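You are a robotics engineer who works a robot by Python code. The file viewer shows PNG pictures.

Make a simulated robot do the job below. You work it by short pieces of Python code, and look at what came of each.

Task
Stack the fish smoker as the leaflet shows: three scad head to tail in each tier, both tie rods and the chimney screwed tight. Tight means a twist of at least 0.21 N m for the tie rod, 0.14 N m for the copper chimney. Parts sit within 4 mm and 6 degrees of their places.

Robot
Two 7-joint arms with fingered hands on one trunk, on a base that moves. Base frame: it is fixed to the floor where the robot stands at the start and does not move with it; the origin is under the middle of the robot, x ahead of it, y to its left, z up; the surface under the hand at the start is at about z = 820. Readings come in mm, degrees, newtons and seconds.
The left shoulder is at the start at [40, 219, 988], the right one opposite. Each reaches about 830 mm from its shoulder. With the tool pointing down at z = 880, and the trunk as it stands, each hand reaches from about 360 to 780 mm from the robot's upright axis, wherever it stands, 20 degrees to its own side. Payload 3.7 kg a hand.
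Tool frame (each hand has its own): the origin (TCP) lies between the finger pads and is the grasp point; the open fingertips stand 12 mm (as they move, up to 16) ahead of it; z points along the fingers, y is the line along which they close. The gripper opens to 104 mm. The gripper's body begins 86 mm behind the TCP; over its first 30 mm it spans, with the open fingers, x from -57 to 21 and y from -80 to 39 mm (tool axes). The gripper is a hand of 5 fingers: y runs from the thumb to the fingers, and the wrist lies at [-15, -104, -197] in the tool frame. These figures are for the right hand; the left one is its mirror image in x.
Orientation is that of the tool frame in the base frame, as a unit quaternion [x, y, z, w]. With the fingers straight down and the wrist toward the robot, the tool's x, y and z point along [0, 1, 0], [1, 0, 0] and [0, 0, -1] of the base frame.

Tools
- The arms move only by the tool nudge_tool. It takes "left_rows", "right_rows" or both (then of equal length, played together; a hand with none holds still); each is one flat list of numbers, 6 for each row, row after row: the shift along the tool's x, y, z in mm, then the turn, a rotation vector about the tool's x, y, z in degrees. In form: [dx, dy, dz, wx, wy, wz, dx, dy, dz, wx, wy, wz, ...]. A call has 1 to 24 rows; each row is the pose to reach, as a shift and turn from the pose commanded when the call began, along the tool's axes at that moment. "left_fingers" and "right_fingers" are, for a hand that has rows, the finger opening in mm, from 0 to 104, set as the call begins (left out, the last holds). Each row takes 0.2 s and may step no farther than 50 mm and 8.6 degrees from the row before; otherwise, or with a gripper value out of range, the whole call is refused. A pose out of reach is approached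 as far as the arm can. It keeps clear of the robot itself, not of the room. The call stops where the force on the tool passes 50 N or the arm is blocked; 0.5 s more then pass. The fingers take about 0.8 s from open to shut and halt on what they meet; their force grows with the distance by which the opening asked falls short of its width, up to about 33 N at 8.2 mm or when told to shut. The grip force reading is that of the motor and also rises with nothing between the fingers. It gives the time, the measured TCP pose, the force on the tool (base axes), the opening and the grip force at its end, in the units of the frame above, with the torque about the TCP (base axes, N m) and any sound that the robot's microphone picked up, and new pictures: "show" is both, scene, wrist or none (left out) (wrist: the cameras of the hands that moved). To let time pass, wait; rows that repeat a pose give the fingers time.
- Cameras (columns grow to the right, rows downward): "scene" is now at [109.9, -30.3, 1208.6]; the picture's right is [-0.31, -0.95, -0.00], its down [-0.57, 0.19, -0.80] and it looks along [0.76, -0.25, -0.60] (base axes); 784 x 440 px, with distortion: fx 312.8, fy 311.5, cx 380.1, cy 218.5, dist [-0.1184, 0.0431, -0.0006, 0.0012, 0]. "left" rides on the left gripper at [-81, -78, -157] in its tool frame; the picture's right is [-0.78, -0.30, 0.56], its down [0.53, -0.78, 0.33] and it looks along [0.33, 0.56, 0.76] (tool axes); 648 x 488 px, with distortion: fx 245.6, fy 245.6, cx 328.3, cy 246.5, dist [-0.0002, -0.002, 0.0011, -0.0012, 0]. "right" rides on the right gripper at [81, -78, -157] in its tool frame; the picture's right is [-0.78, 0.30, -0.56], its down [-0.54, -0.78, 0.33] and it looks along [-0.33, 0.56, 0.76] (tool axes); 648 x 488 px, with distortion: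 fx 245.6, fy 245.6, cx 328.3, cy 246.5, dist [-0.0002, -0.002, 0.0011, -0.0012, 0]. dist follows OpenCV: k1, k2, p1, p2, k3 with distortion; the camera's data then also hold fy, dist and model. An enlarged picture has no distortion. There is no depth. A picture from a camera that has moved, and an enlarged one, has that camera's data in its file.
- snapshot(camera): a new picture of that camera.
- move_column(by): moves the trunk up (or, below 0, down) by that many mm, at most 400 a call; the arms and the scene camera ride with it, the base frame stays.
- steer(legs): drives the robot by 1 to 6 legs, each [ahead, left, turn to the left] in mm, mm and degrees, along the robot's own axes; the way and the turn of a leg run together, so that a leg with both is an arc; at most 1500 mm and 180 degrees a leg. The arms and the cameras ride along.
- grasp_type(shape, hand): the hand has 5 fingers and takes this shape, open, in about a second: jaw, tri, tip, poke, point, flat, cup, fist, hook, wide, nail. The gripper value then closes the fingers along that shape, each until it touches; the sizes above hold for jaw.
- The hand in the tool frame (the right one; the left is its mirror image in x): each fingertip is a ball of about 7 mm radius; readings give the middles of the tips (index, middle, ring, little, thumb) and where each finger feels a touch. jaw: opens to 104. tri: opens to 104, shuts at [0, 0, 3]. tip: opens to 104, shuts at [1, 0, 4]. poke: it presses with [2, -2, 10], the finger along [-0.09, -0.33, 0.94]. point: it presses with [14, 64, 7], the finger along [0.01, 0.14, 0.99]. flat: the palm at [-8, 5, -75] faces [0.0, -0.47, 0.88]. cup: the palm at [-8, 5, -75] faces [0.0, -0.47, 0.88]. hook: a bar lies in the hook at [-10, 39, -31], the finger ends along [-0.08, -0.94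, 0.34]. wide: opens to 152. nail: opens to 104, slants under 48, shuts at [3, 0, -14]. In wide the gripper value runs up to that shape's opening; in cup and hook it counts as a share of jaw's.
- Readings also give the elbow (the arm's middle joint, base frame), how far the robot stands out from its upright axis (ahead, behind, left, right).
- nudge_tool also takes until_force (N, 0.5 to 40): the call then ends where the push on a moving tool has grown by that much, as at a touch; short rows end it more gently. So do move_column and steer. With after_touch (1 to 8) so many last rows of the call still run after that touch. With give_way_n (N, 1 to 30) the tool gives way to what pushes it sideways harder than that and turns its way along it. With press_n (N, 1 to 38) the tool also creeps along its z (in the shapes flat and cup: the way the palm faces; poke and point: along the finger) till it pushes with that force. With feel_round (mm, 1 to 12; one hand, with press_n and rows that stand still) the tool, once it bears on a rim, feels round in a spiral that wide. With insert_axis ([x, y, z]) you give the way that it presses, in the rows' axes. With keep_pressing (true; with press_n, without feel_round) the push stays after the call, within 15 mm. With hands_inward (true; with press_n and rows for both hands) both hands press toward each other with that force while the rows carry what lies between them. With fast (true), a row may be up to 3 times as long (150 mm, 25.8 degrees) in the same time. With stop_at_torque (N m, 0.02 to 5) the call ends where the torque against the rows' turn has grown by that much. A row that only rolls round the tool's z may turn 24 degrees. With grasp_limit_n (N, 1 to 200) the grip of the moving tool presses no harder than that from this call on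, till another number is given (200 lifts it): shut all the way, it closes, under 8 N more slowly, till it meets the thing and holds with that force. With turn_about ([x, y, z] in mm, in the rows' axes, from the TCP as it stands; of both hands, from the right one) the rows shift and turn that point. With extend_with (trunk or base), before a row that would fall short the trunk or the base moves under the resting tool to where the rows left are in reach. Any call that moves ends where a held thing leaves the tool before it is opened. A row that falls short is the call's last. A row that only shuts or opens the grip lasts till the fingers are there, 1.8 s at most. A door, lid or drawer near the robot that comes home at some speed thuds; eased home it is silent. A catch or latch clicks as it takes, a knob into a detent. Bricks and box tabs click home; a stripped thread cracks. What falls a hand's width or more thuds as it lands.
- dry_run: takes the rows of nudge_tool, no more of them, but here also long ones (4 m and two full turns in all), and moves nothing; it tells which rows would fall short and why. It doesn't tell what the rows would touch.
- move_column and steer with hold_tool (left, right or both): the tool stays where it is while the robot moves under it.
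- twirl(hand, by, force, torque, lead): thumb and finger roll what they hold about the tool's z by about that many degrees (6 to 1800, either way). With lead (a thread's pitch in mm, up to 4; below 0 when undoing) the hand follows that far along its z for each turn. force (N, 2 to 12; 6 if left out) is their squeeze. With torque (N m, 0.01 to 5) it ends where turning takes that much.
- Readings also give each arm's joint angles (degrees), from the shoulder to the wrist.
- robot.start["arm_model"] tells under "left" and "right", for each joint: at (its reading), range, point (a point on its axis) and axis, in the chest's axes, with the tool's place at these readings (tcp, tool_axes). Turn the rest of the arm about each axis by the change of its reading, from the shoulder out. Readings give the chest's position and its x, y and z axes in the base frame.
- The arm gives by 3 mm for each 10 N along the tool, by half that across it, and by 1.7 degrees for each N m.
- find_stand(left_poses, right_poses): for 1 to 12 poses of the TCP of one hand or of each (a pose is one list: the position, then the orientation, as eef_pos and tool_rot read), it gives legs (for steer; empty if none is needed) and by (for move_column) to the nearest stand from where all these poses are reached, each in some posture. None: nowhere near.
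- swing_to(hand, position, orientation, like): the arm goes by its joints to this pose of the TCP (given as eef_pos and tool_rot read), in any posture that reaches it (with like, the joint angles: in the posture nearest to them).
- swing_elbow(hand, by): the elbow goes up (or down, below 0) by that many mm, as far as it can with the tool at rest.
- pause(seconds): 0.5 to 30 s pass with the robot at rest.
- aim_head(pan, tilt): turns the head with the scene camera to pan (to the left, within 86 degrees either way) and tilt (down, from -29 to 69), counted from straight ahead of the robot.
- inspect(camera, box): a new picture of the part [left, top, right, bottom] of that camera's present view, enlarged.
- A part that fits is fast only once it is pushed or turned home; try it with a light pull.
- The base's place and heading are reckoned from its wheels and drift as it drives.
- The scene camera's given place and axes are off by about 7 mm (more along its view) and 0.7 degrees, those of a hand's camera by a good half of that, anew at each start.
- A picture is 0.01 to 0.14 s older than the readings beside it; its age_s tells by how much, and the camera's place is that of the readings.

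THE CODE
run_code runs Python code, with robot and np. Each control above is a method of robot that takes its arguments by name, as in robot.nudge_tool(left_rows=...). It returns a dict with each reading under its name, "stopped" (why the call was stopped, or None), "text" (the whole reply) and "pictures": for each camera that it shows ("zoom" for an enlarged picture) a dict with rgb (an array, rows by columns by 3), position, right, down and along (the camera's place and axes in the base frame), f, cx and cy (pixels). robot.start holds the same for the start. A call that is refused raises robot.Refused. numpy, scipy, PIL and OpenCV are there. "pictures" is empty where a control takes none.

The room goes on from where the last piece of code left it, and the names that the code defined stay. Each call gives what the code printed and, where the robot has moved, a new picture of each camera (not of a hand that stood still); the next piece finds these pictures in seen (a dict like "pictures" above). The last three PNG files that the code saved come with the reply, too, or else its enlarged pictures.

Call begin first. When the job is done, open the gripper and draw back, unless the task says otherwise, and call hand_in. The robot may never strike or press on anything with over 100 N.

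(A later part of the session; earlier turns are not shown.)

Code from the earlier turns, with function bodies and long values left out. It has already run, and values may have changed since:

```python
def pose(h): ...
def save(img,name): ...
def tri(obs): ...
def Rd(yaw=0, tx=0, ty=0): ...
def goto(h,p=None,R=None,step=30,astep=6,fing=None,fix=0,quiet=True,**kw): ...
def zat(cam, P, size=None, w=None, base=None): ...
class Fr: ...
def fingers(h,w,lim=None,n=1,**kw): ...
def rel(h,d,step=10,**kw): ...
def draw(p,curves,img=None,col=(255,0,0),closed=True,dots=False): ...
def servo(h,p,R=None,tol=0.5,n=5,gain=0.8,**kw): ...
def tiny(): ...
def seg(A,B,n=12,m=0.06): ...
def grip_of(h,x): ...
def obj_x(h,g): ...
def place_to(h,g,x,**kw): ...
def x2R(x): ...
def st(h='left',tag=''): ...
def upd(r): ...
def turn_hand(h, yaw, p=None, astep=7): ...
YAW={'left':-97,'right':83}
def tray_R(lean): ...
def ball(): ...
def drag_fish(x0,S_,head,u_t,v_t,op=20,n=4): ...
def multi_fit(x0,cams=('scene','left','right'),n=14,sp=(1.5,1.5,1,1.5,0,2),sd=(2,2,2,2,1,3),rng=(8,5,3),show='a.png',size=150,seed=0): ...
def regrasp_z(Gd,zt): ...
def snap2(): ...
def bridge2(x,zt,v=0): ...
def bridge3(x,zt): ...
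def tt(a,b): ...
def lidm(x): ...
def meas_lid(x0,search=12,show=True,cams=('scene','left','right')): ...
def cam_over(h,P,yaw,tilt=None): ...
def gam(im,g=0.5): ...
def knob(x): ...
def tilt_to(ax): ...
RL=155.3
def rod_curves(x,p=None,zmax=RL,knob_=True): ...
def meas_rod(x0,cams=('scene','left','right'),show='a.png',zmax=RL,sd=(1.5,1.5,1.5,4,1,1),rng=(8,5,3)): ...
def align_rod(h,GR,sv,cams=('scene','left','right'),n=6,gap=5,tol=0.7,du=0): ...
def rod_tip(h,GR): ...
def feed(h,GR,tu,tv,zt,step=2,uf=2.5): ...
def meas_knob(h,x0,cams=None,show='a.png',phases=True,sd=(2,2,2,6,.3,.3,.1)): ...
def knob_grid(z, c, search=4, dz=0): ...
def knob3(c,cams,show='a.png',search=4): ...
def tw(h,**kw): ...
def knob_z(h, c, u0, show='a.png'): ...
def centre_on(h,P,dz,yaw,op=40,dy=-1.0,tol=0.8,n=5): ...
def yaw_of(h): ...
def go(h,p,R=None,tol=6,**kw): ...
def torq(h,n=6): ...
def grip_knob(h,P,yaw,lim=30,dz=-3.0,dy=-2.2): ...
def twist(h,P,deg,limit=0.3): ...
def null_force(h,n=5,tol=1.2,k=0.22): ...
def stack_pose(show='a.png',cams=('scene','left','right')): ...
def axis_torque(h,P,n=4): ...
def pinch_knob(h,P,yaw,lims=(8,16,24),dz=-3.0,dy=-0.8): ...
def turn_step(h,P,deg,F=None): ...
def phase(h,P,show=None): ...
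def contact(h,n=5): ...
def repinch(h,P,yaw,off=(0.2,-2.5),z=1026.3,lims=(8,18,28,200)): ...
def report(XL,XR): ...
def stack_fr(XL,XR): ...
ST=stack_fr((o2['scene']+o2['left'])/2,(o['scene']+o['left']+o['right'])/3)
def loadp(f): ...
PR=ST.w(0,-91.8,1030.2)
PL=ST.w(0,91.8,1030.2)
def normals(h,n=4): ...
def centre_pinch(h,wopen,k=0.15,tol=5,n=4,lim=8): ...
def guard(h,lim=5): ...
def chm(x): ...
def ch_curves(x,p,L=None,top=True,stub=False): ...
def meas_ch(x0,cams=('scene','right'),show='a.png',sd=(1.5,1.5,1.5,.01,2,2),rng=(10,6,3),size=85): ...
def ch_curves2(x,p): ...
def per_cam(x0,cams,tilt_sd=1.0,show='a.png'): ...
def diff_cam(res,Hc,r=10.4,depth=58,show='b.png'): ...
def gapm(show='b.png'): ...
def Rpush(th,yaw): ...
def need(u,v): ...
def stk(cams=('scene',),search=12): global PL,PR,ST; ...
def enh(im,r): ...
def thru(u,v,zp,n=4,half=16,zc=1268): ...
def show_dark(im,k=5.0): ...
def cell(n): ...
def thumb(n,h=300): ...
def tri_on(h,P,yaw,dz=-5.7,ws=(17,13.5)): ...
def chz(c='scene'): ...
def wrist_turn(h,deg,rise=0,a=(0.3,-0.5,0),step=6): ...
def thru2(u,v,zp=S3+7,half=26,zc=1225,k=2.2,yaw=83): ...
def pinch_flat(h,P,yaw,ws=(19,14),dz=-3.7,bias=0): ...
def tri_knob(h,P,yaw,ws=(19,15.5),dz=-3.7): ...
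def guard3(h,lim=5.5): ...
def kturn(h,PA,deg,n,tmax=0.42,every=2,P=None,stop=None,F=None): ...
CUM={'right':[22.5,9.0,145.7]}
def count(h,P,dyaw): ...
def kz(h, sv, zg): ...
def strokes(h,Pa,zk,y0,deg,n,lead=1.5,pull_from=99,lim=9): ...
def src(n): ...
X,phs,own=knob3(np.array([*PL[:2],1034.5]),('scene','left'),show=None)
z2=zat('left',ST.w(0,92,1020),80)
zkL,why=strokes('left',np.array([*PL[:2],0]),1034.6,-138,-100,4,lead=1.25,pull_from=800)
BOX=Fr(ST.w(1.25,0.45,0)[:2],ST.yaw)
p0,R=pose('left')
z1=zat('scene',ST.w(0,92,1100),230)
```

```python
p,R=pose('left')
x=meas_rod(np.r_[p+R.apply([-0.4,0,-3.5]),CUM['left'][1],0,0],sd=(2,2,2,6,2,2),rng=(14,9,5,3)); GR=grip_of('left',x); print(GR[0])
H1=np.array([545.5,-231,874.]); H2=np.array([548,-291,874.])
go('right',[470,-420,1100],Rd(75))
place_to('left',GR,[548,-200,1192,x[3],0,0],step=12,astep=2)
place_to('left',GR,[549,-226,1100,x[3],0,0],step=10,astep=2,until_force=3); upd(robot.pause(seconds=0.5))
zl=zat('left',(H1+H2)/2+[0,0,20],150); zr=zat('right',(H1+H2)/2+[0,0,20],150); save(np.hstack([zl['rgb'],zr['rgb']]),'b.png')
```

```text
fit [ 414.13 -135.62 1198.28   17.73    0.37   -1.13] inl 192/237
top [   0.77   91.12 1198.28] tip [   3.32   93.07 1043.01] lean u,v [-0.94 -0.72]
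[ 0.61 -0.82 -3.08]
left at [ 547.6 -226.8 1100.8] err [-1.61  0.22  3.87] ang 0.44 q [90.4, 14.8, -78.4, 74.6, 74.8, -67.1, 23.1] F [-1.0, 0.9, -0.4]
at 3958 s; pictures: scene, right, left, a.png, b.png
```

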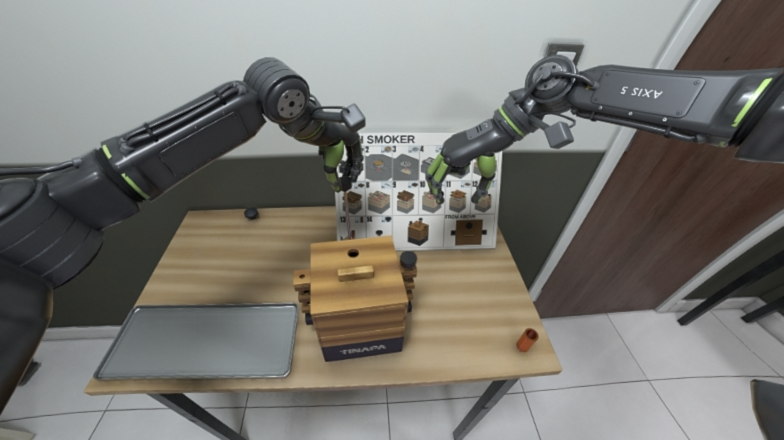

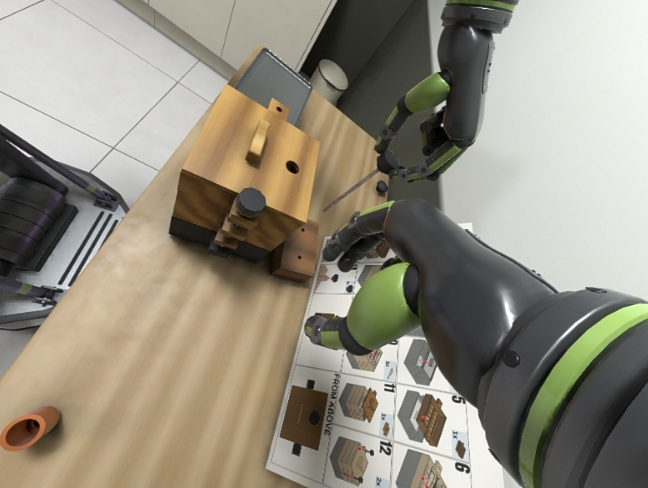

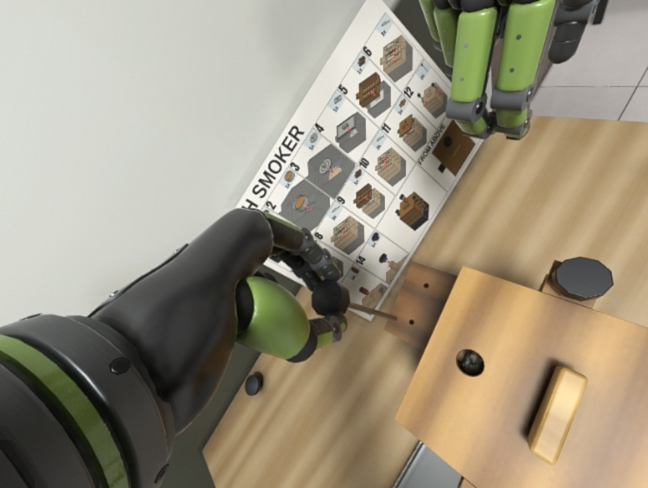

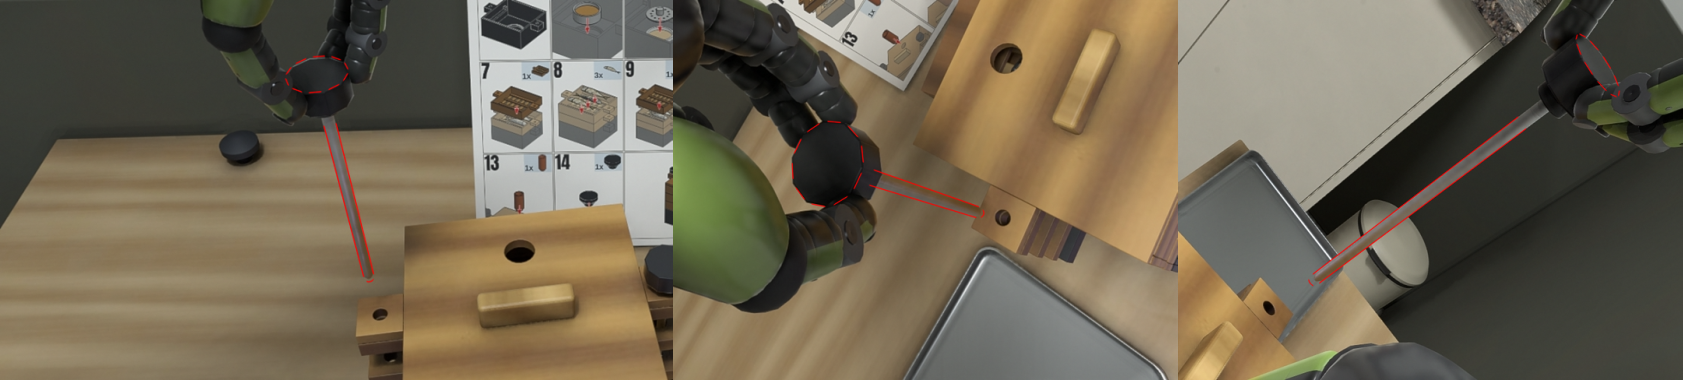

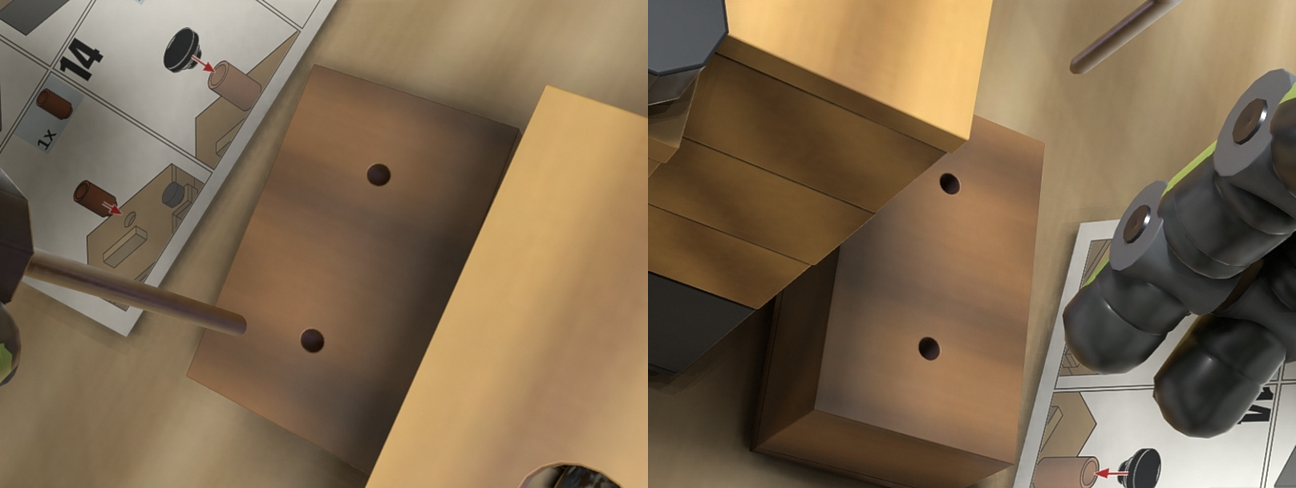

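```python
H1,e1=tri([(zl,312,341),(zr,301,184)]); H2,e2=tri([(zl,378,175),(zr,281,349)]); T_,e3=tri([(zl,243,326),(zr,427,68)]); print(H1,e1,H2,e2,T_,e3)
x=obj_x('left',GR); print('model tip',x[:3]+x2R(x).apply([0,0,-RL]),x)
def tip_fit(h,GR,cams=('left','right'),show='a.png'):
    x=meas_rod(obj_x(h,GR),cams,show=show,sd=(.5,.5,.3,4,1,1),rng=(8,5,3)); GR=grip_of(h,x); return GR,x,x[:3]+x2R(x).apply([0,0,-RL])
GR,x,t=tip_fit('left',GR); print(t)
place_to('left',GR,[H1[0],H1[1],H1[2]+8+RL,x[3],0,0],step=5,astep=1,until_force=2.5); upd(robot.pause(seconds=0.5))
GR,x,t=tip_fit('left',GR); print(t,t-H1)
zl=zat('left',H1,50); zr=zat('right',H1,50); save(np.hstack([zl['rgb'],zr['rgb']]),'b.png')
```

```text
[ 544.05 -231.36  874.95] [0.7, 0.7] [ 545.9  -290.72  874.45] [0.8, 0.8] [ 540.4  -229.53  955.78] [1.05, 1.05]
model tip [ 545.94 -226.28  949.18] [ 547.11 -225.98 1104.47   17.73    0.02    0.44]
fit [ 547.13 -226.32 1104.53   17.86   -0.27    1.61] inl 98/158
top [ 135.91    3.67 1104.53] tip [132.02   1.54 949.29] lean u,v [1.44 0.78]
[ 543.19 -228.35  949.29]
left at [ 544.5 -232.7 1030.8] err [ 0.2  -0.7  -4.32] ang 0.30 q [83.6, 15.3, -81.3, 77.2, 67.0, -61.3, 26.2] F [0.2, 0.1, -0.4]
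fit [ 544.82 -231.54 1034.23   17.95   -0.05    0.78] inl 122/158
top [ 133.73   -1.61 1034.23] tip [131.78  -2.44 878.95] lean u,v [0.72 0.31]
[ 542.85 -232.32  878.95] [-1.2  -0.96  4.  ]
at 3963 s; pictures: scene, left, a.png, b.png
```

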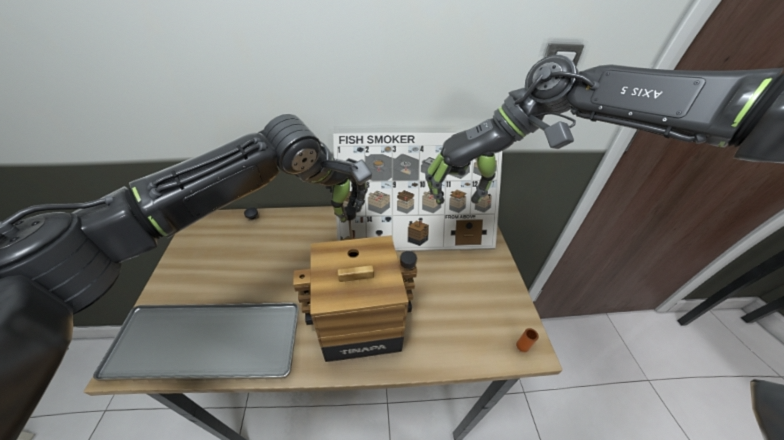

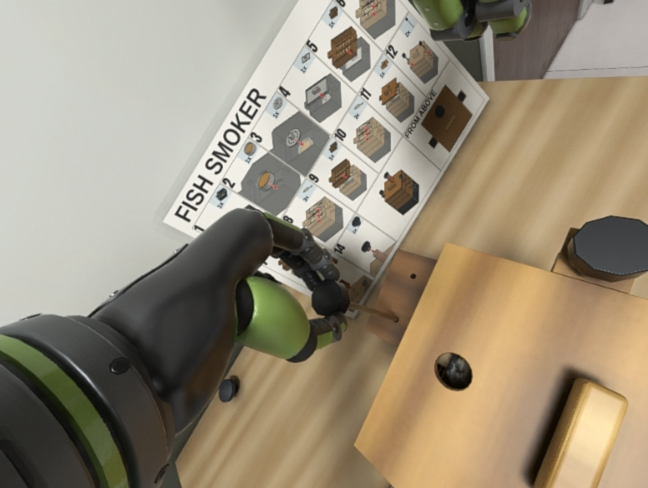

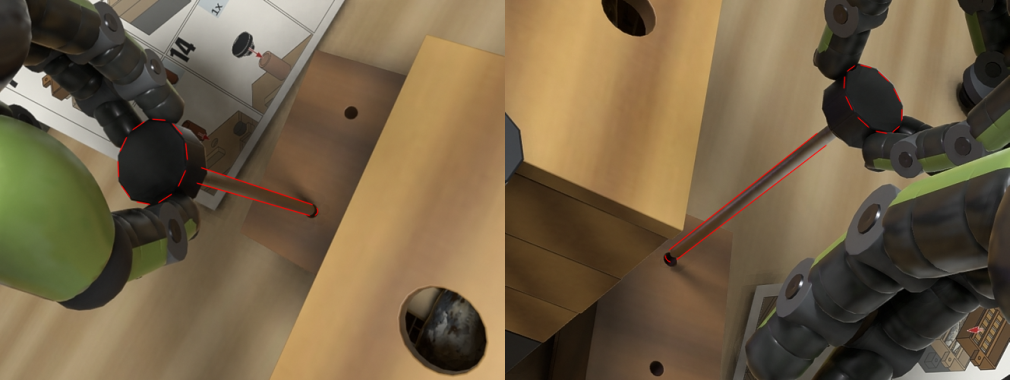

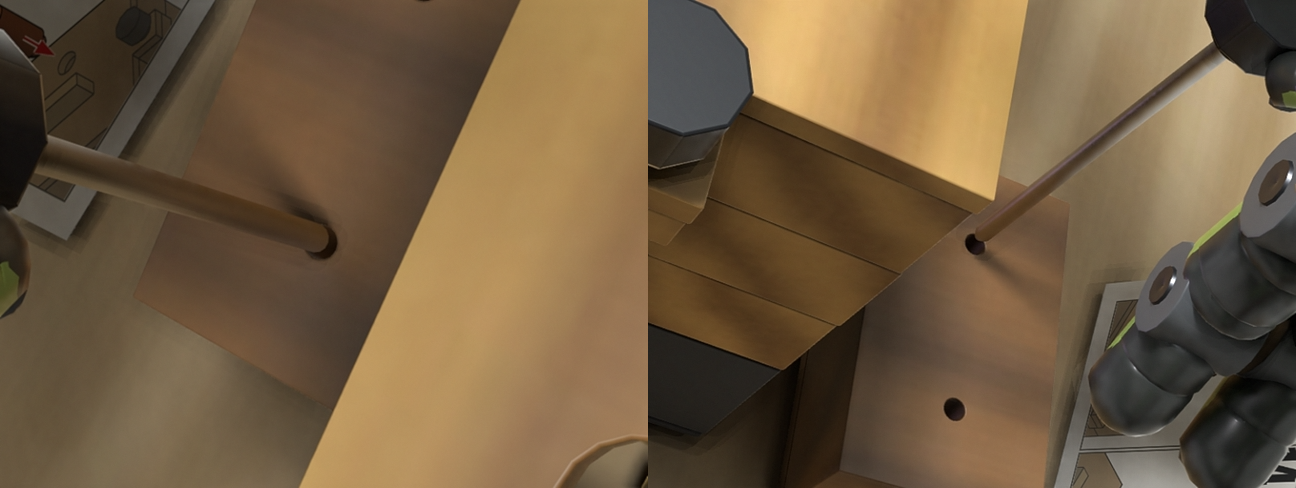

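```python
r=rel('left',[0.3,0.2,-16],step=1.0,until_force=2.2); upd(robot.pause(seconds=0.5)); st('left')
if not r['stopped']:
    p,R=pose('left'); r=goto('left',[p[0],p[1],975.5],R,step=1.6,until_force=2.2); upd(robot.pause(seconds=0.5)); st('left')
zl=zat('left',H1+[0,0,50],130); zr=zat('right',H1+[0,0,50],130); save(np.hstack([zl['rgb'],zr['rgb']]),'b.png')
```

```text
t=3967.6 p [545.3, -232.3, 1016.0] w 22.8 gf 9.4 F [-0.38, -0.27, -0.18] tips [[-9.1, 17.0, 3.9], [8.1, 18.2, 2.9], [1.1, -19.4, 2.3]] touch [[-6.9, 13.0, 3.2], [6.2, 14.0, 3.2], [1.3, -14.2, 2.0]] 
STOP stopped in row 5 (left hand): the force on the tool changed by as much as was asked; the commanded pose now lies on the row's line, as far along as the tool got
 t=3974.9 p [545.3, -230.6, 979.2] w 22.7 gf 9.5 F [0.03, -0.55, 1.35] tips [[-9.1, 17.0, 3.9], [8.0, 17.9, 3.6], [-0.3, -20.5, 2.6]] touch [[-5.9, 14.2, 3.3], [7.1, 14.1, 4.1], [0.6, -13.3, 3.3]]
at 3975 s; pictures: scene, left, b.png
```

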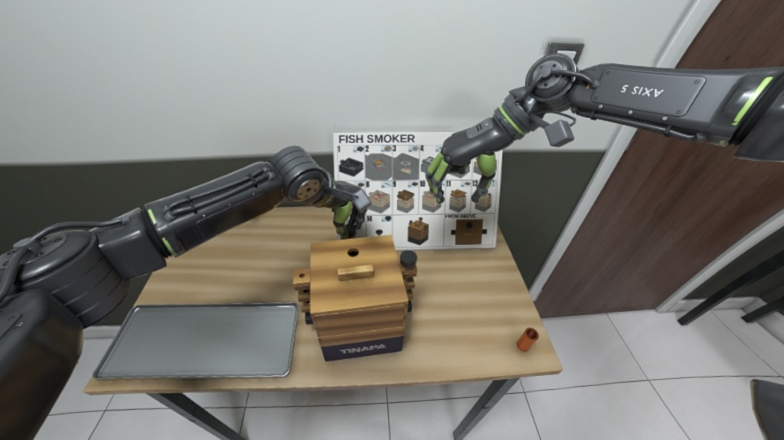

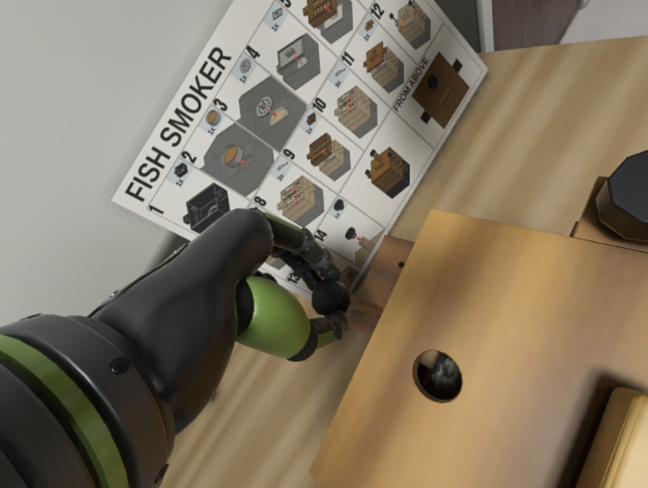

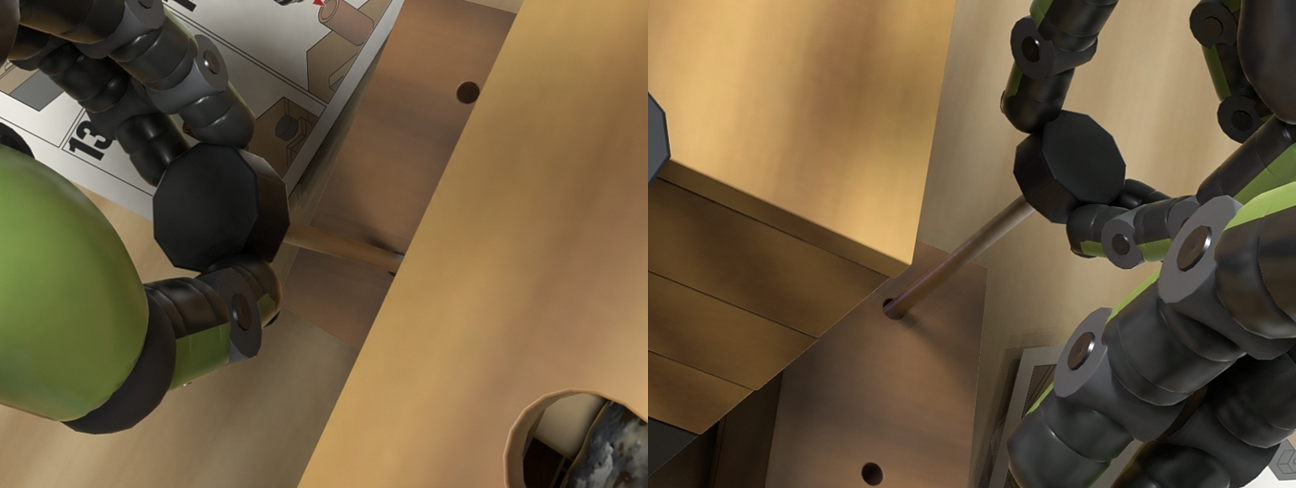

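```python
fingers('left',44,lim=200); r=rel('left',[0,0,30],step=5,until_force=3); rel('left',[0,0,90],step=15)
go('left',[500,-150,1110],Rd(-50)); YAW['left']=-50
YAW['right']=75; zk,s=kz('right',-1,1032.5); print(zk,s)
turn_hand('right',88,p=[PR[0],PR[1],1075]); goto('right',[PR[0],PR[1],1052],Rd(88),step=6,until_force=3); upd(robot.pause(seconds=0.5))
PX,ph,s=knob_grid(zat('right',PR,55),np.array([*PR[:2],1032.5]),5); print(PX,PR,ph,s); CUM['right'][1]=ph
zkR,why=strokes('right',np.array([*PX[:2],0]),1032.6,88,-100,5,lead=1.25,pull_from=1300); print(zkR,why); st('right'); tiny()
```

```text
left w 43.6 gf 0.0 F [-0.4, 0.0, -1.5] p [546.7, -229.9, 981.1] tips [[-8.3, 29.0, 3.7], [7.9, 28.8, 3.9], [25.1, -6.8, -55.6], [36.1, -7.8, -61.7], [0.6, -29.3, 2.5]] [] None
left at [ 543.6 -231.9 1008.8] err [-3.1 -2.  -2.3] ang 0.16 q [82.2, 15.4, -82.7, 77.1, 65.9, -59.3, 26.7] F [0.3, 0.1, 0.9]
1032.3417056355643 0.8998972
[ 408.47 -317.77 1032.5 ] [ 407.69 -318.85 1030.2 ] 3.0 0.7154674
 turned to -172 F [0.1, -3.8, -2.1] T [-0.02, -0.02, -0.04] z 1030.6 
   knob turned 93.0 (hand 99.9) total 825.0 s 1.08
right at [ 407.7 -318.9 1029.5] err [-0.4  1.5 -3.4] ang 0.24 q [102.4, 32.5, -111.6, 80.7, -39.6, 81.6, 80.2] F [0.1, -0.5, 0.0]
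 turned to -172 F [1.5, -3.2, 0.1] T [-0.04, 0.02, -0.02] z 1029.9 
   knob turned 99.0 (hand 100.0) total 924.0 s 1.09
right at [ 408.  -318.6 1030.7] err [ 0.9  0.4 -4.9] ang 0.18 q [101.8, 32.6, -110.5, 80.6, -40.4, 82.1, 80.2] F [0.2, 0.6, 0.3]
 turned to -172 F [-0.2, -4.9, 1.1] T [-0.05, 0.03, -0.05] z 1031.0 
   knob turned 99.0 (hand 99.7) total 1023.0 s 1.10
right at [ 407.1 -317.5 1030.4] err [ 0.6 -0.1 -4.3] ang 0.57 q [111.0, 45.8, -119.7, 101.9, -48.1, 46.9, 126.7] F [-0.6, 0.2, 0.0]
 turned to -172 F [-4.2, -0.5, -0.5] T [-0.02, 0.0, -0.04] z 1030.4 
   knob turned 97.5 (hand 99.7) total 1120.5 s 1.04
 turned to -172 F [-1.4, 0.9, 0.1] T [0.01, -0.01, -0.03] z 1029.5 
   knob turned 94.5 (hand 99.9) total 1215.0 s 1.05
1034.3332170688707 None
 t=4059.1 p [408.1, -317.6, 1029.5] w 25.1 gf 6.3 F [-1.4, 0.9, 0.1] tips [[8.9, 18.1, 4.0], [-8.8, 16.6, 3.3], [0.0, -21.0, 2.5]] touch [[7.8, 12.8, 3.9], [-4.8, 11.6, 2.4], [0.2, -14.6, 1.4]]
at 4059 s; pictures: scene, right, left
```

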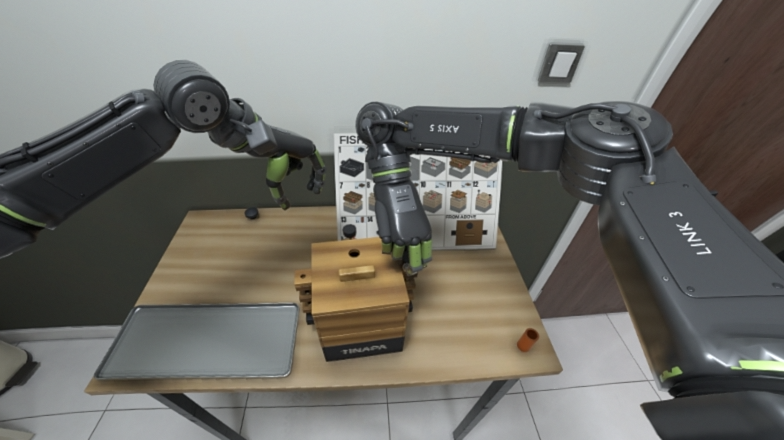

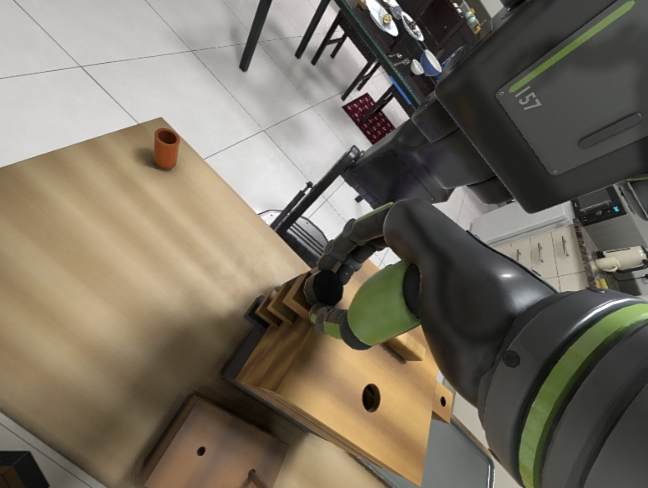

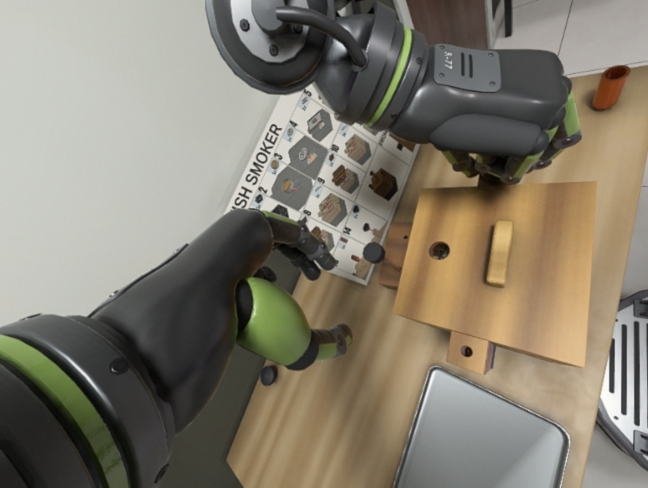

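```python
go('left',[470,-60,1120],Rd(-50))
zkR,why=strokes('right',np.array([*PX[:2],0]),zkR,88,-100,6,lead=1.25,pull_from=1450); print(zkR,why); st('right'); tiny()
```

```text
left at [ 470.1  -60.1 1112.3] err [ 0.1 -0.1 -7.7] ang 0.26 q [86.0, 46.2, -70.3, 101.2, 87.6, -70.4, 4.3] F [-1.5, 0.2, -0.8]
Traceback (most recent call last):
  File "code359", line 1, in <module>
    go('left',[470,-60,1120],Rd(-50))
    ~~^^^^^^^^^^^^^^^^^^^^^^^^^^^^^^^
  File "code230", line 4, in go
    if r['stopped'] or np.linalg.norm(p1-np.array(p))>tol or (R is not None and np.degrees((R1.inv()*R).magnitude())>3): raise RuntimeError('not reached')
                                                                                                                         ^^^^^^^^^^^^^^^^^^^^^^^^^^^^^^^^^
RuntimeError: not reached
at 4062 s; pictures: scene, left
```

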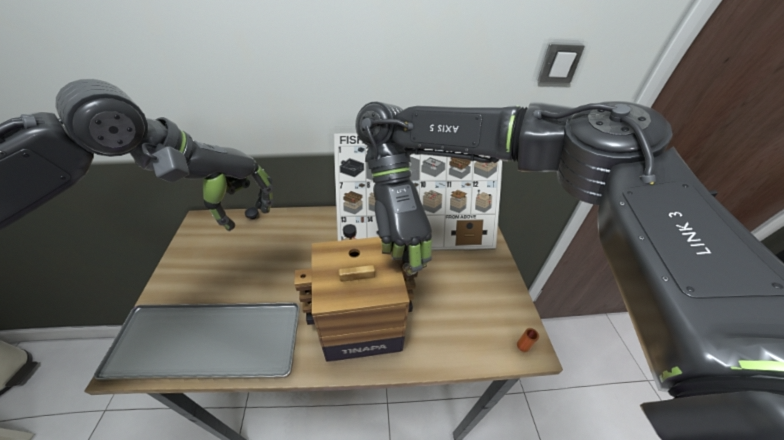

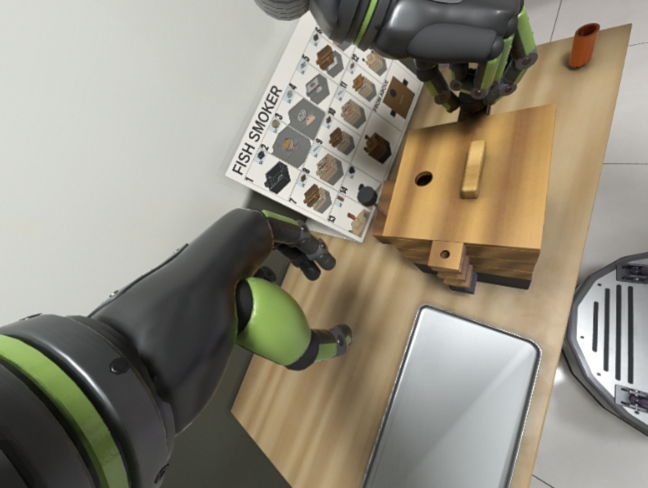

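```python
zkR,why=strokes('right',np.array([*PX[:2],0]),zkR,88,-100,6,lead=1.25,pull_from=1450); print(zkR,why); st('right'); tiny()
```

```text
turned to -172 F [-2.3, -2.5, -2.0] T [-0.02, 0.04, -0.04] z 1030.0 
   knob turned 99.0 (hand 100.0) total 1314.0 s 1.05
right at [ 408.9 -317.5 1032. ] err [ 1.8  2.6 -1.2] ang 0.54 q [99.7, 33.4, -106.9, 80.4, -42.6, 83.6, 81.3] F [-0.5, 0.4, 0.7]
 turned to -172 F [-5.0, -3.5, 1.0] T [0.0, 0.09, -0.06] z 1031.1 
   knob turned 96.0 (hand 99.9) total 1410.0 s 1.07
 turned to -172 F [0.7, -3.7, -0.5] T [-0.01, -0.01, 0.01] z 1031.7 
   knob turned 97.5 (hand 99.6) total 1507.5 s 1.14
STOP stopped in row 6 (right hand): the force on the tool changed by as much as was asked; the commanded pose now lies on the row's line, as far along as the tool got
 pull: rose 1.3 [1.1, -3.6, 0.0]
 turned to -172 F [-1.0, -1.0, -0.1] T [-0.01, -0.02, 0.01] z 1033.7 
   knob turned 103.5 (hand 100.0) total 1611.0 s 1.10
 pull: rose 6.3 [0.4, -0.2, -0.8]
1035.7204858742853 free
 t=4125.8 p [409.9, -317.7, 1040.0] w 23.4 gf 9.1 F [0.4, -0.2, -0.8] tips [[8.6, 17.1, 4.0], [-9.3, 16.6, 3.9], [0.0, -20.8, 2.9]] touch [[7.6, 12.9, 4.3], [-6.4, 11.5, 4.0], [0.1, -14.6, 3.2]]
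at 4126 s; pictures: scene, right
```

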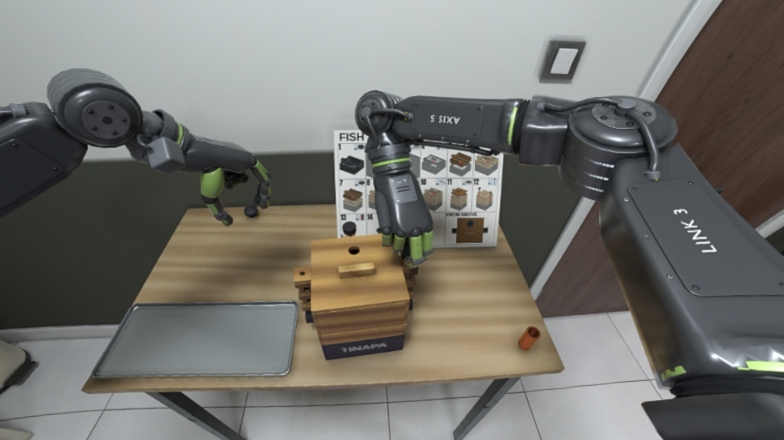

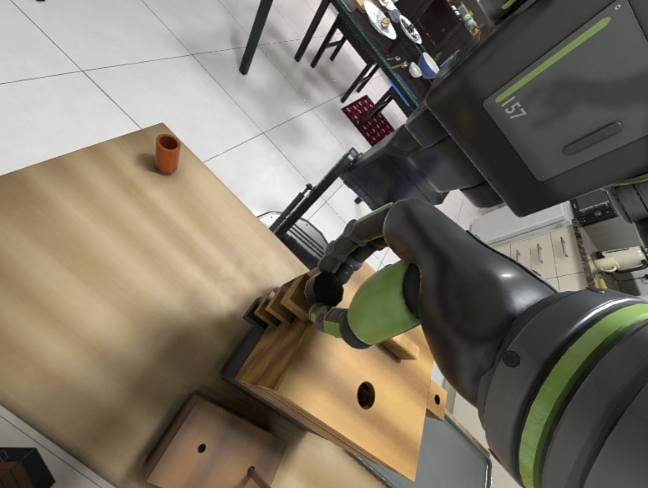

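```python
upd(robot.nudge_tool(right_rows=[0.]*6*3,right_fingers=0,grasp_limit_n=13)); guard3('right')
p0,R=pose('right'); r=goto('right',[408.3,-318,1065],R,step=1.5,until_force=3); st('right'); assert not r['stopped']
r=wrist_turn('right',100,a=(0.4,-0.5,0)); YAW['right']=yaw_of('right'); assert not r['stopped']
R=Rd(88)
for zt,stp in ((1100,3),(1150,3),(1195,3)):
    r=goto('right',[408.0,-318.2,zt],R,step=stp,until_force=3); st('right')
    if r['stopped']: break
go('left',[490,-130,1110],Rd(-50),tol=12); upd(robot.pause(seconds=0.5))
p,R=pose('right'); PXk,ph,s=knob_grid(zat('right',p+[0,0,3.5],55),p+[0,0,3.5],4); print(PXk-p,ph,s)
x=meas_rod(np.r_[PXk,ph,0,0],sd=(1,1,1,3,2,2),rng=(14,9,5,3)); GR2=grip_of('right',x); print(GR2[0])
```

```text
F tool [-0.3  0.2  0.9] Tz -0.01 [ 409.8 -317.6 1039.9] w 22.4 gf 12.9 [[8.2, 16.5], [-9.6, 15.8], [0.0, -20.8]] [True, True, True]
 t=4131.4 p [408.3, -317.8, 1064.6] w 22.4 gf 12.4 F [0.1, 0.1, 0.4] tips [[8.2, 16.5, 3.8], [-9.6, 15.8, 3.7], [0.0, -20.8, 2.9]] touch [[6.9, 13.1, 5.0], [-7.0, 12.1, 4.4], [-0.4, -14.9, 2.9]] 
 turned to 88 F [0.2, 0.0, -0.1] T [0.01, 0.02, -0.01] z 1062.8 
 t=4138.6 p [407.0, -318.7, 1100.6] w 22.1 gf 12.9 F [-0.8, 0.3, -0.4] tips [[8.2, 16.5, 3.8], [-9.6, 15.8, 3.7], [-1.1, -21.2, 3.0]] touch [[7.4, 12.0, 4.3], [-5.7, 11.6, 4.3], [-1.2, -16.0, 3.2]] 
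 t=4142.8 p [409.9, -317.6, 1150.8] w 22.1 gf 12.7 F [1.2, -0.1, -0.9] tips [[8.2, 16.5, 3.8], [-9.6, 15.8, 3.7], [-0.4, -20.6, 2.8]] touch [[6.8, 11.9, 4.7], [-7.2, 12.2, 4.8], [-1.5, -16.5, 3.2]] 
right at [ 405.2 -318.8 1193.8] err [-2.8 -0.6 -1.2] ang 0.23 q [130.9, 43.5, -118.1, 95.1, -34.3, 63.9, 129.8] F [0.5, -0.8, 0.0]
 t=4146.4 p [405.2, -318.8, 1193.8] w 22.6 gf 13.7 F [0.5, -0.8, 0.0] tips [[8.2, 16.5, 3.8], [-8.1, 16.7, 3.4], [0.7, -21.0, 3.2]] touch [[5.9, 13.4, 3.6], [-6.2, 12.9, 3.4], [0.1, -14.9, 2.8]] 
left at [ 488.7 -130.9 1113.7] err [-1.3 -0.9  3.7] ang 0.20 q [88.0, 34.6, -72.3, 95.0, 83.4, -69.9, 9.9] F [-0.6, 0.7, -0.6]
[-2.07 -1.32  3.5 ] 24.0 0.7016263
fit [ 404.34 -319.77 1195.34   24.29   -1.09   -1.18] inl 147/237
top [  -4.58  -93.21 1195.34] tip [  -0.42  -94.48 1040.11] lean u,v [-1.53  0.47]
[ 1.04 -0.31 -1.75]
at 4149 s; pictures: scene, right, left, a.png
```

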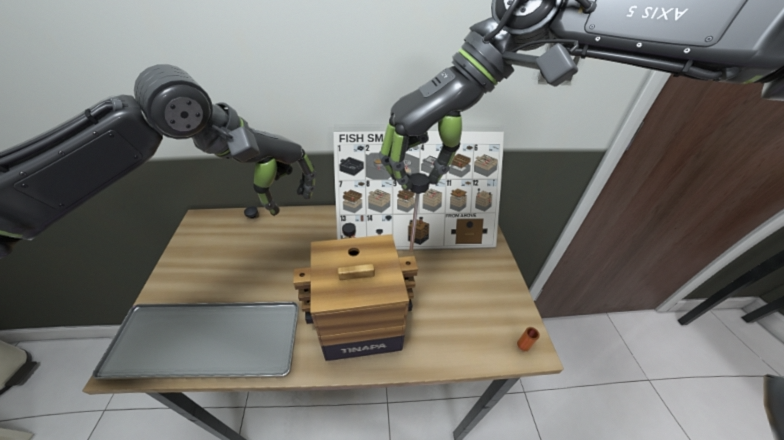

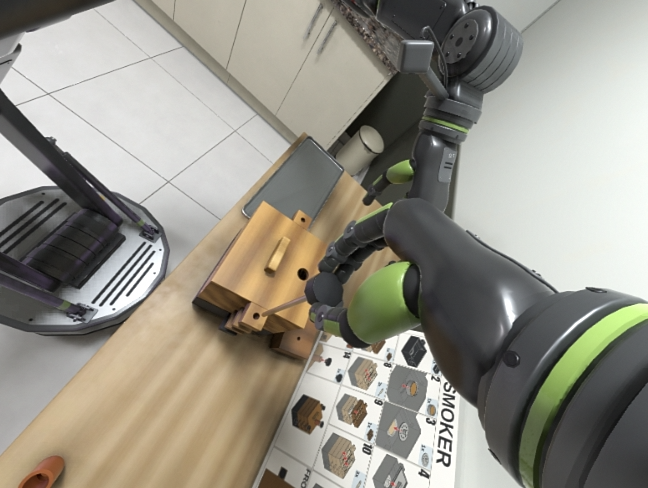

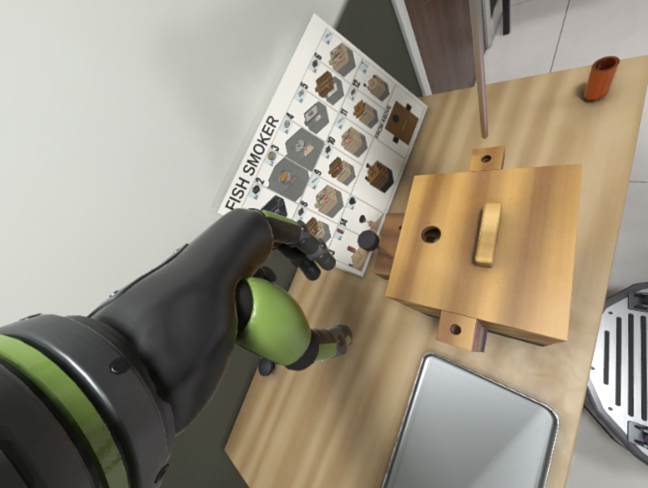

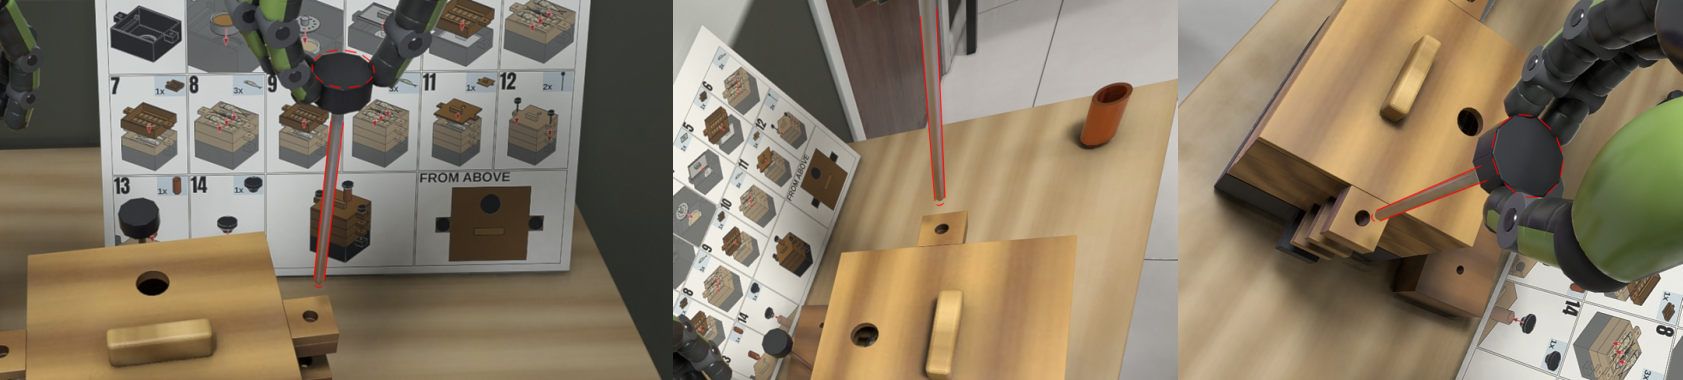

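```python
yw=x[3]-(88-70)
place_to('right',GR2,[470,-345,1197,yw,0,0],step=12,astep=2); place_to('right',GR2,[546,-295,1192,yw,0,0],step=12,astep=2); YAW['right']=70
go('left',[535,-125,1110],Rd(-38),tol=12)
place_to('right',GR2,[H2[0],H2[1],H2[2]+40+RL,yw,0,0],step=8,astep=1,until_force=2.5); upd(robot.pause(seconds=0.5))
GR2,x,t=tip_fit('right',GR2); print(t,t-H2)
zl=zat('left',H2+[0,0,20],50); zr=zat('right',H2+[0,0,20],50); save(np.hstack([zl['rgb'],zr['rgb']]),'b.png')
```

```text
right at [ 546.8 -287.6 1070. ] err [-0.15  3.16  2.02] ang 0.33 q [109.3, 27.8, -120.2, 69.3, -37.0, 49.7, 131.2] F [-0.3, -0.4, -0.5]
fit [ 545.21 -288.26 1072.66    6.88    0.14    0.38] inl 117/158
top [ 135.49  -58.3  1072.66] tip [134.41 -58.07 917.37] lean u,v [ 0.4  -0.09]
[ 544.14 -288.    917.37] [-1.76  2.72 42.91]
at 4162 s; pictures: scene, right, left, a.png, b.png
```

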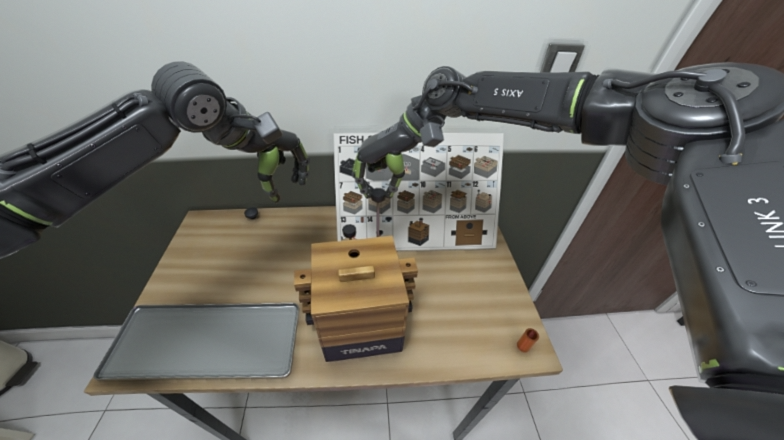

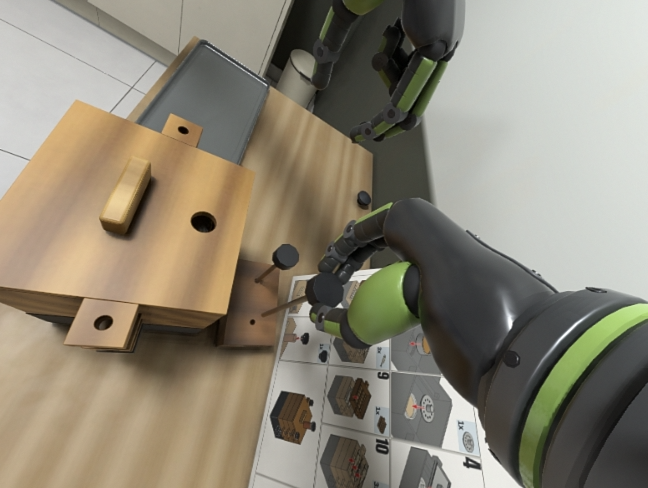

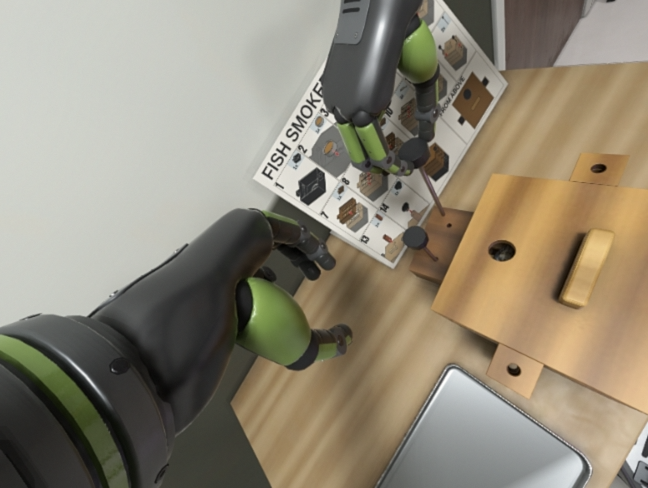

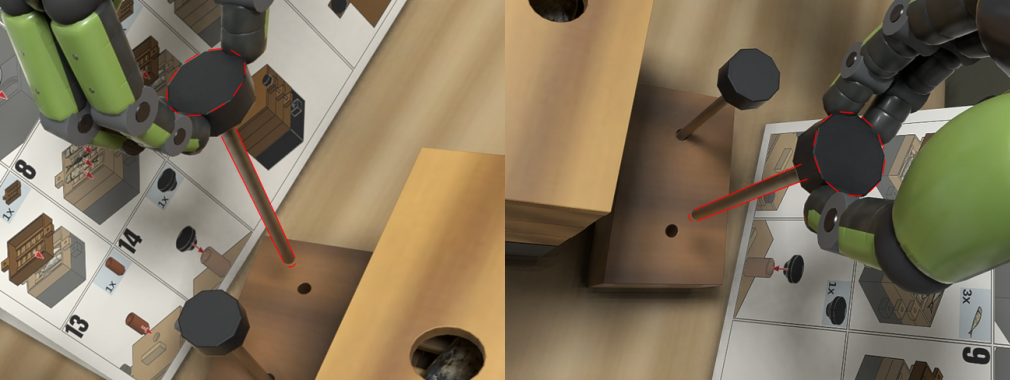

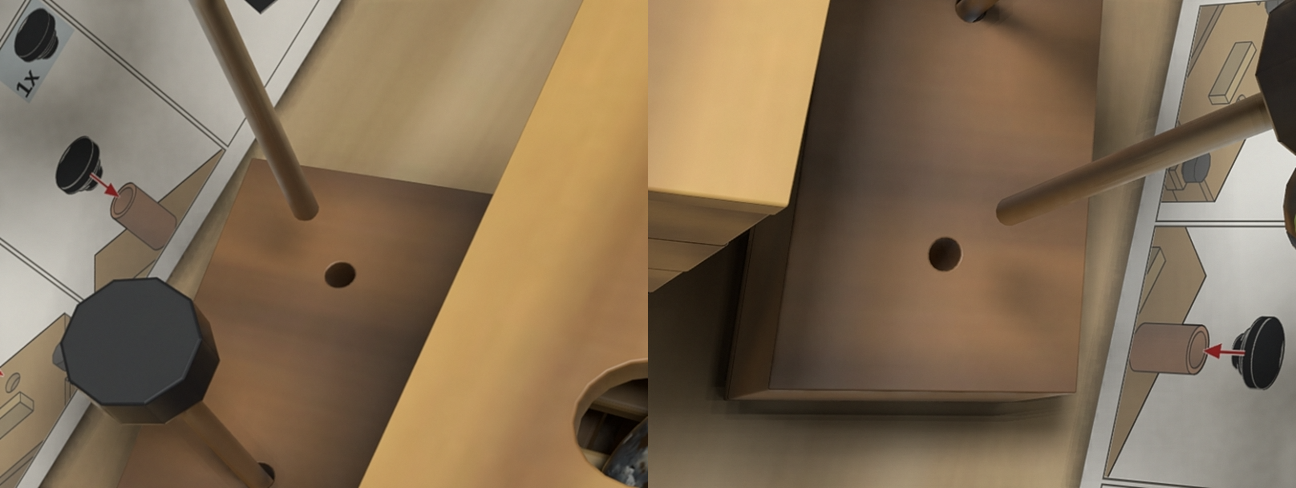

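```python
H2n,e=tri([(zl,340,275),(zr,297,254)]); Tn,e2=tri([(zl,306,210),(zr,361,211)]); print(H2n,e,Tn,e2,Tn-H2n)
d=H2n-Tn; p,R=pose('right'); tgt=p+[d[0],d[1],H2n[2]+7-t[2]]
goto('right',tgt,R,step=4,until_force=2.2); servo('right',tgt,R,tol=0.8,n=4,until_force=2.2); upd(robot.pause(seconds=0.5))
zl=zat('left',H2,50); zr=zat('right',H2,50)
im=[draw(z_,[seg(H2n,H2n+[0,0,30],4,0)],closed=False) for z_ in (zl,zr)]; save(np.hstack(im),'b.png')
```

```text
[ 545.54 -290.66  874.97] [0.32, 0.32] [ 543.96 -287.66  922.55] [0.24, 0.24] [-1.58  3.   47.58]
right at [ 549.1 -290.6 1032.6] err [ 0.42  0.2  -3.11] ang 0.11 q [105.4, 28.1, -120.5, 69.1, -37.7, 46.7, 129.0] F [-0.5, 0.9, -1.5]
right servo n=3 err [ 0.02 -1.1  -0.01] ang 0.11
at 4168 s; pictures: scene, right, b.png
```

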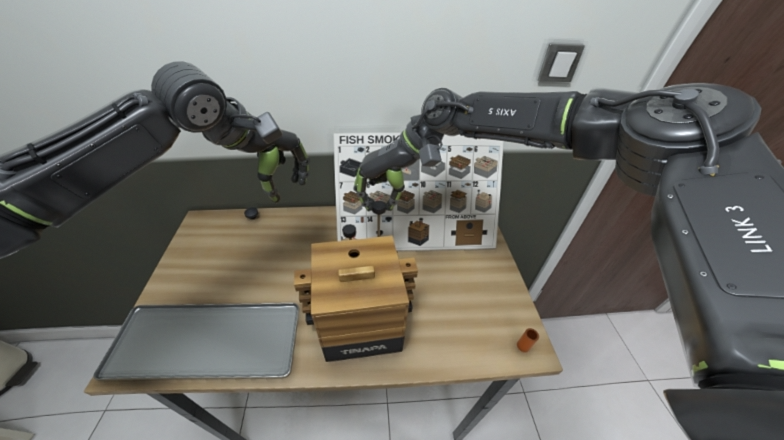

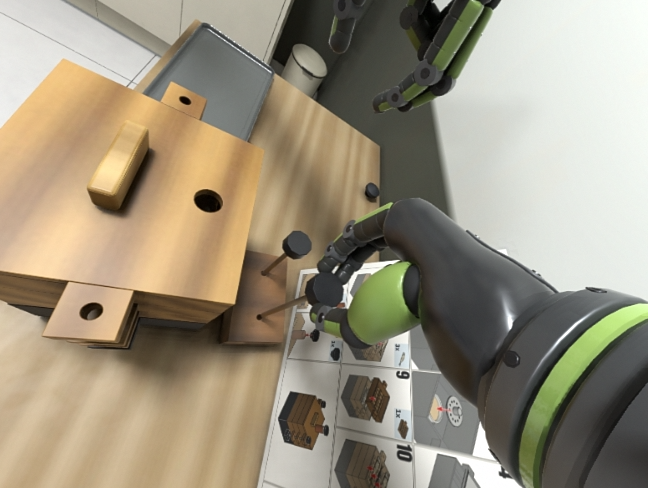

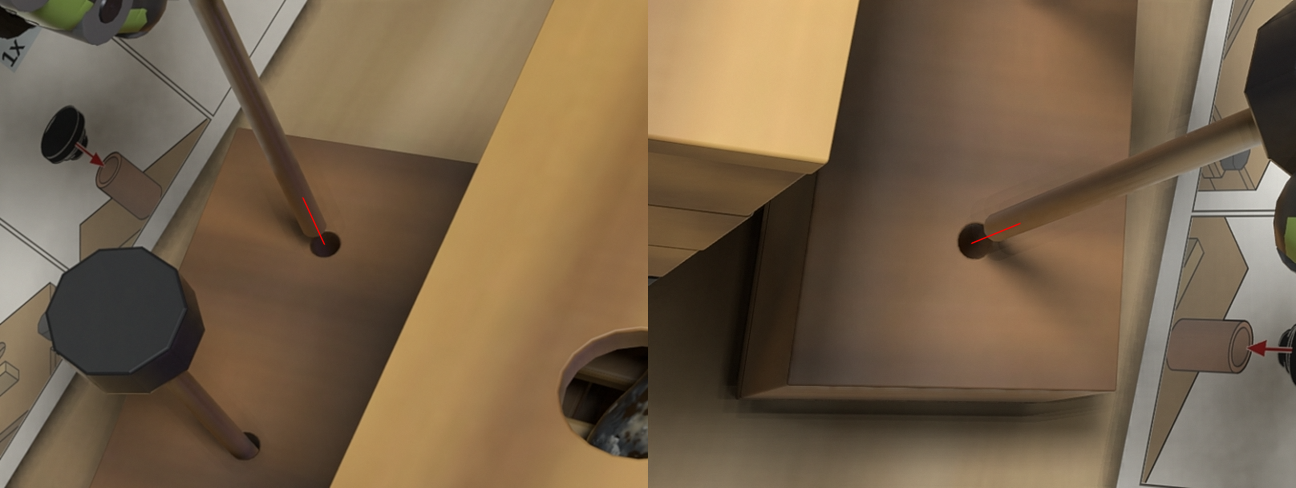

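```python
Tn,e2=tri([(zl,313,227),(zr,349,228)]); print(Tn-H2n,e2)
d=H2n-Tn
r=rel('right',[d[0],d[1],-6],step=1.0,until_force=2.2)
if not r['stopped']: r=rel('right',[0,0,-16],step=1.0,until_force=2.2)
upd(robot.pause(seconds=0.5)); st('right')
if not r['stopped']:
    p,R=pose('right'); r=goto('right',[p[0],p[1],976],R,step=1.6,until_force=2.2); upd(robot.pause(seconds=0.5)); st('right')
zl=zat('left',H2+[0,0,50],130); zr=zat('right',H2+[0,0,50],130); save(np.hstack([zl['rgb'],zr['rgb']]),'b.png')
```

```text
[ 0.24  1.23 14.22] [0.42, 0.42]
 t=4174.3 p [548.5, -291.7, 1013.4] w 22.4 gf 13.1 F [-0.34, 0.11, 0.0] tips [[7.1, 16.4, 3.9], [-8.8, 16.7, 4.2], [0.1, -21.0, 2.5]] touch [[7.4, 12.6, 4.1], [-7.1, 12.5, 3.6], [-1.2, -16.5, 2.8]] 
STOP stopped in row 3 (right hand): the force on the tool changed by as much as was asked; the commanded pose now lies on the row's line, as far along as the tool got
 t=4181.0 p [551.4, -294.3, 980.9] w 21.3 gf 13.5 F [-0.25, -0.41, -0.48] tips [[7.1, 16.4, 3.9], [-8.0, 17.0, 4.1], [0.2, -19.7, 3.6]] touch [[7.4, 12.7, 4.5], [-6.1, 12.4, 4.0], [-0.2, -15.4, 3.4]]
at 4181 s; pictures: scene, right, b.png
```

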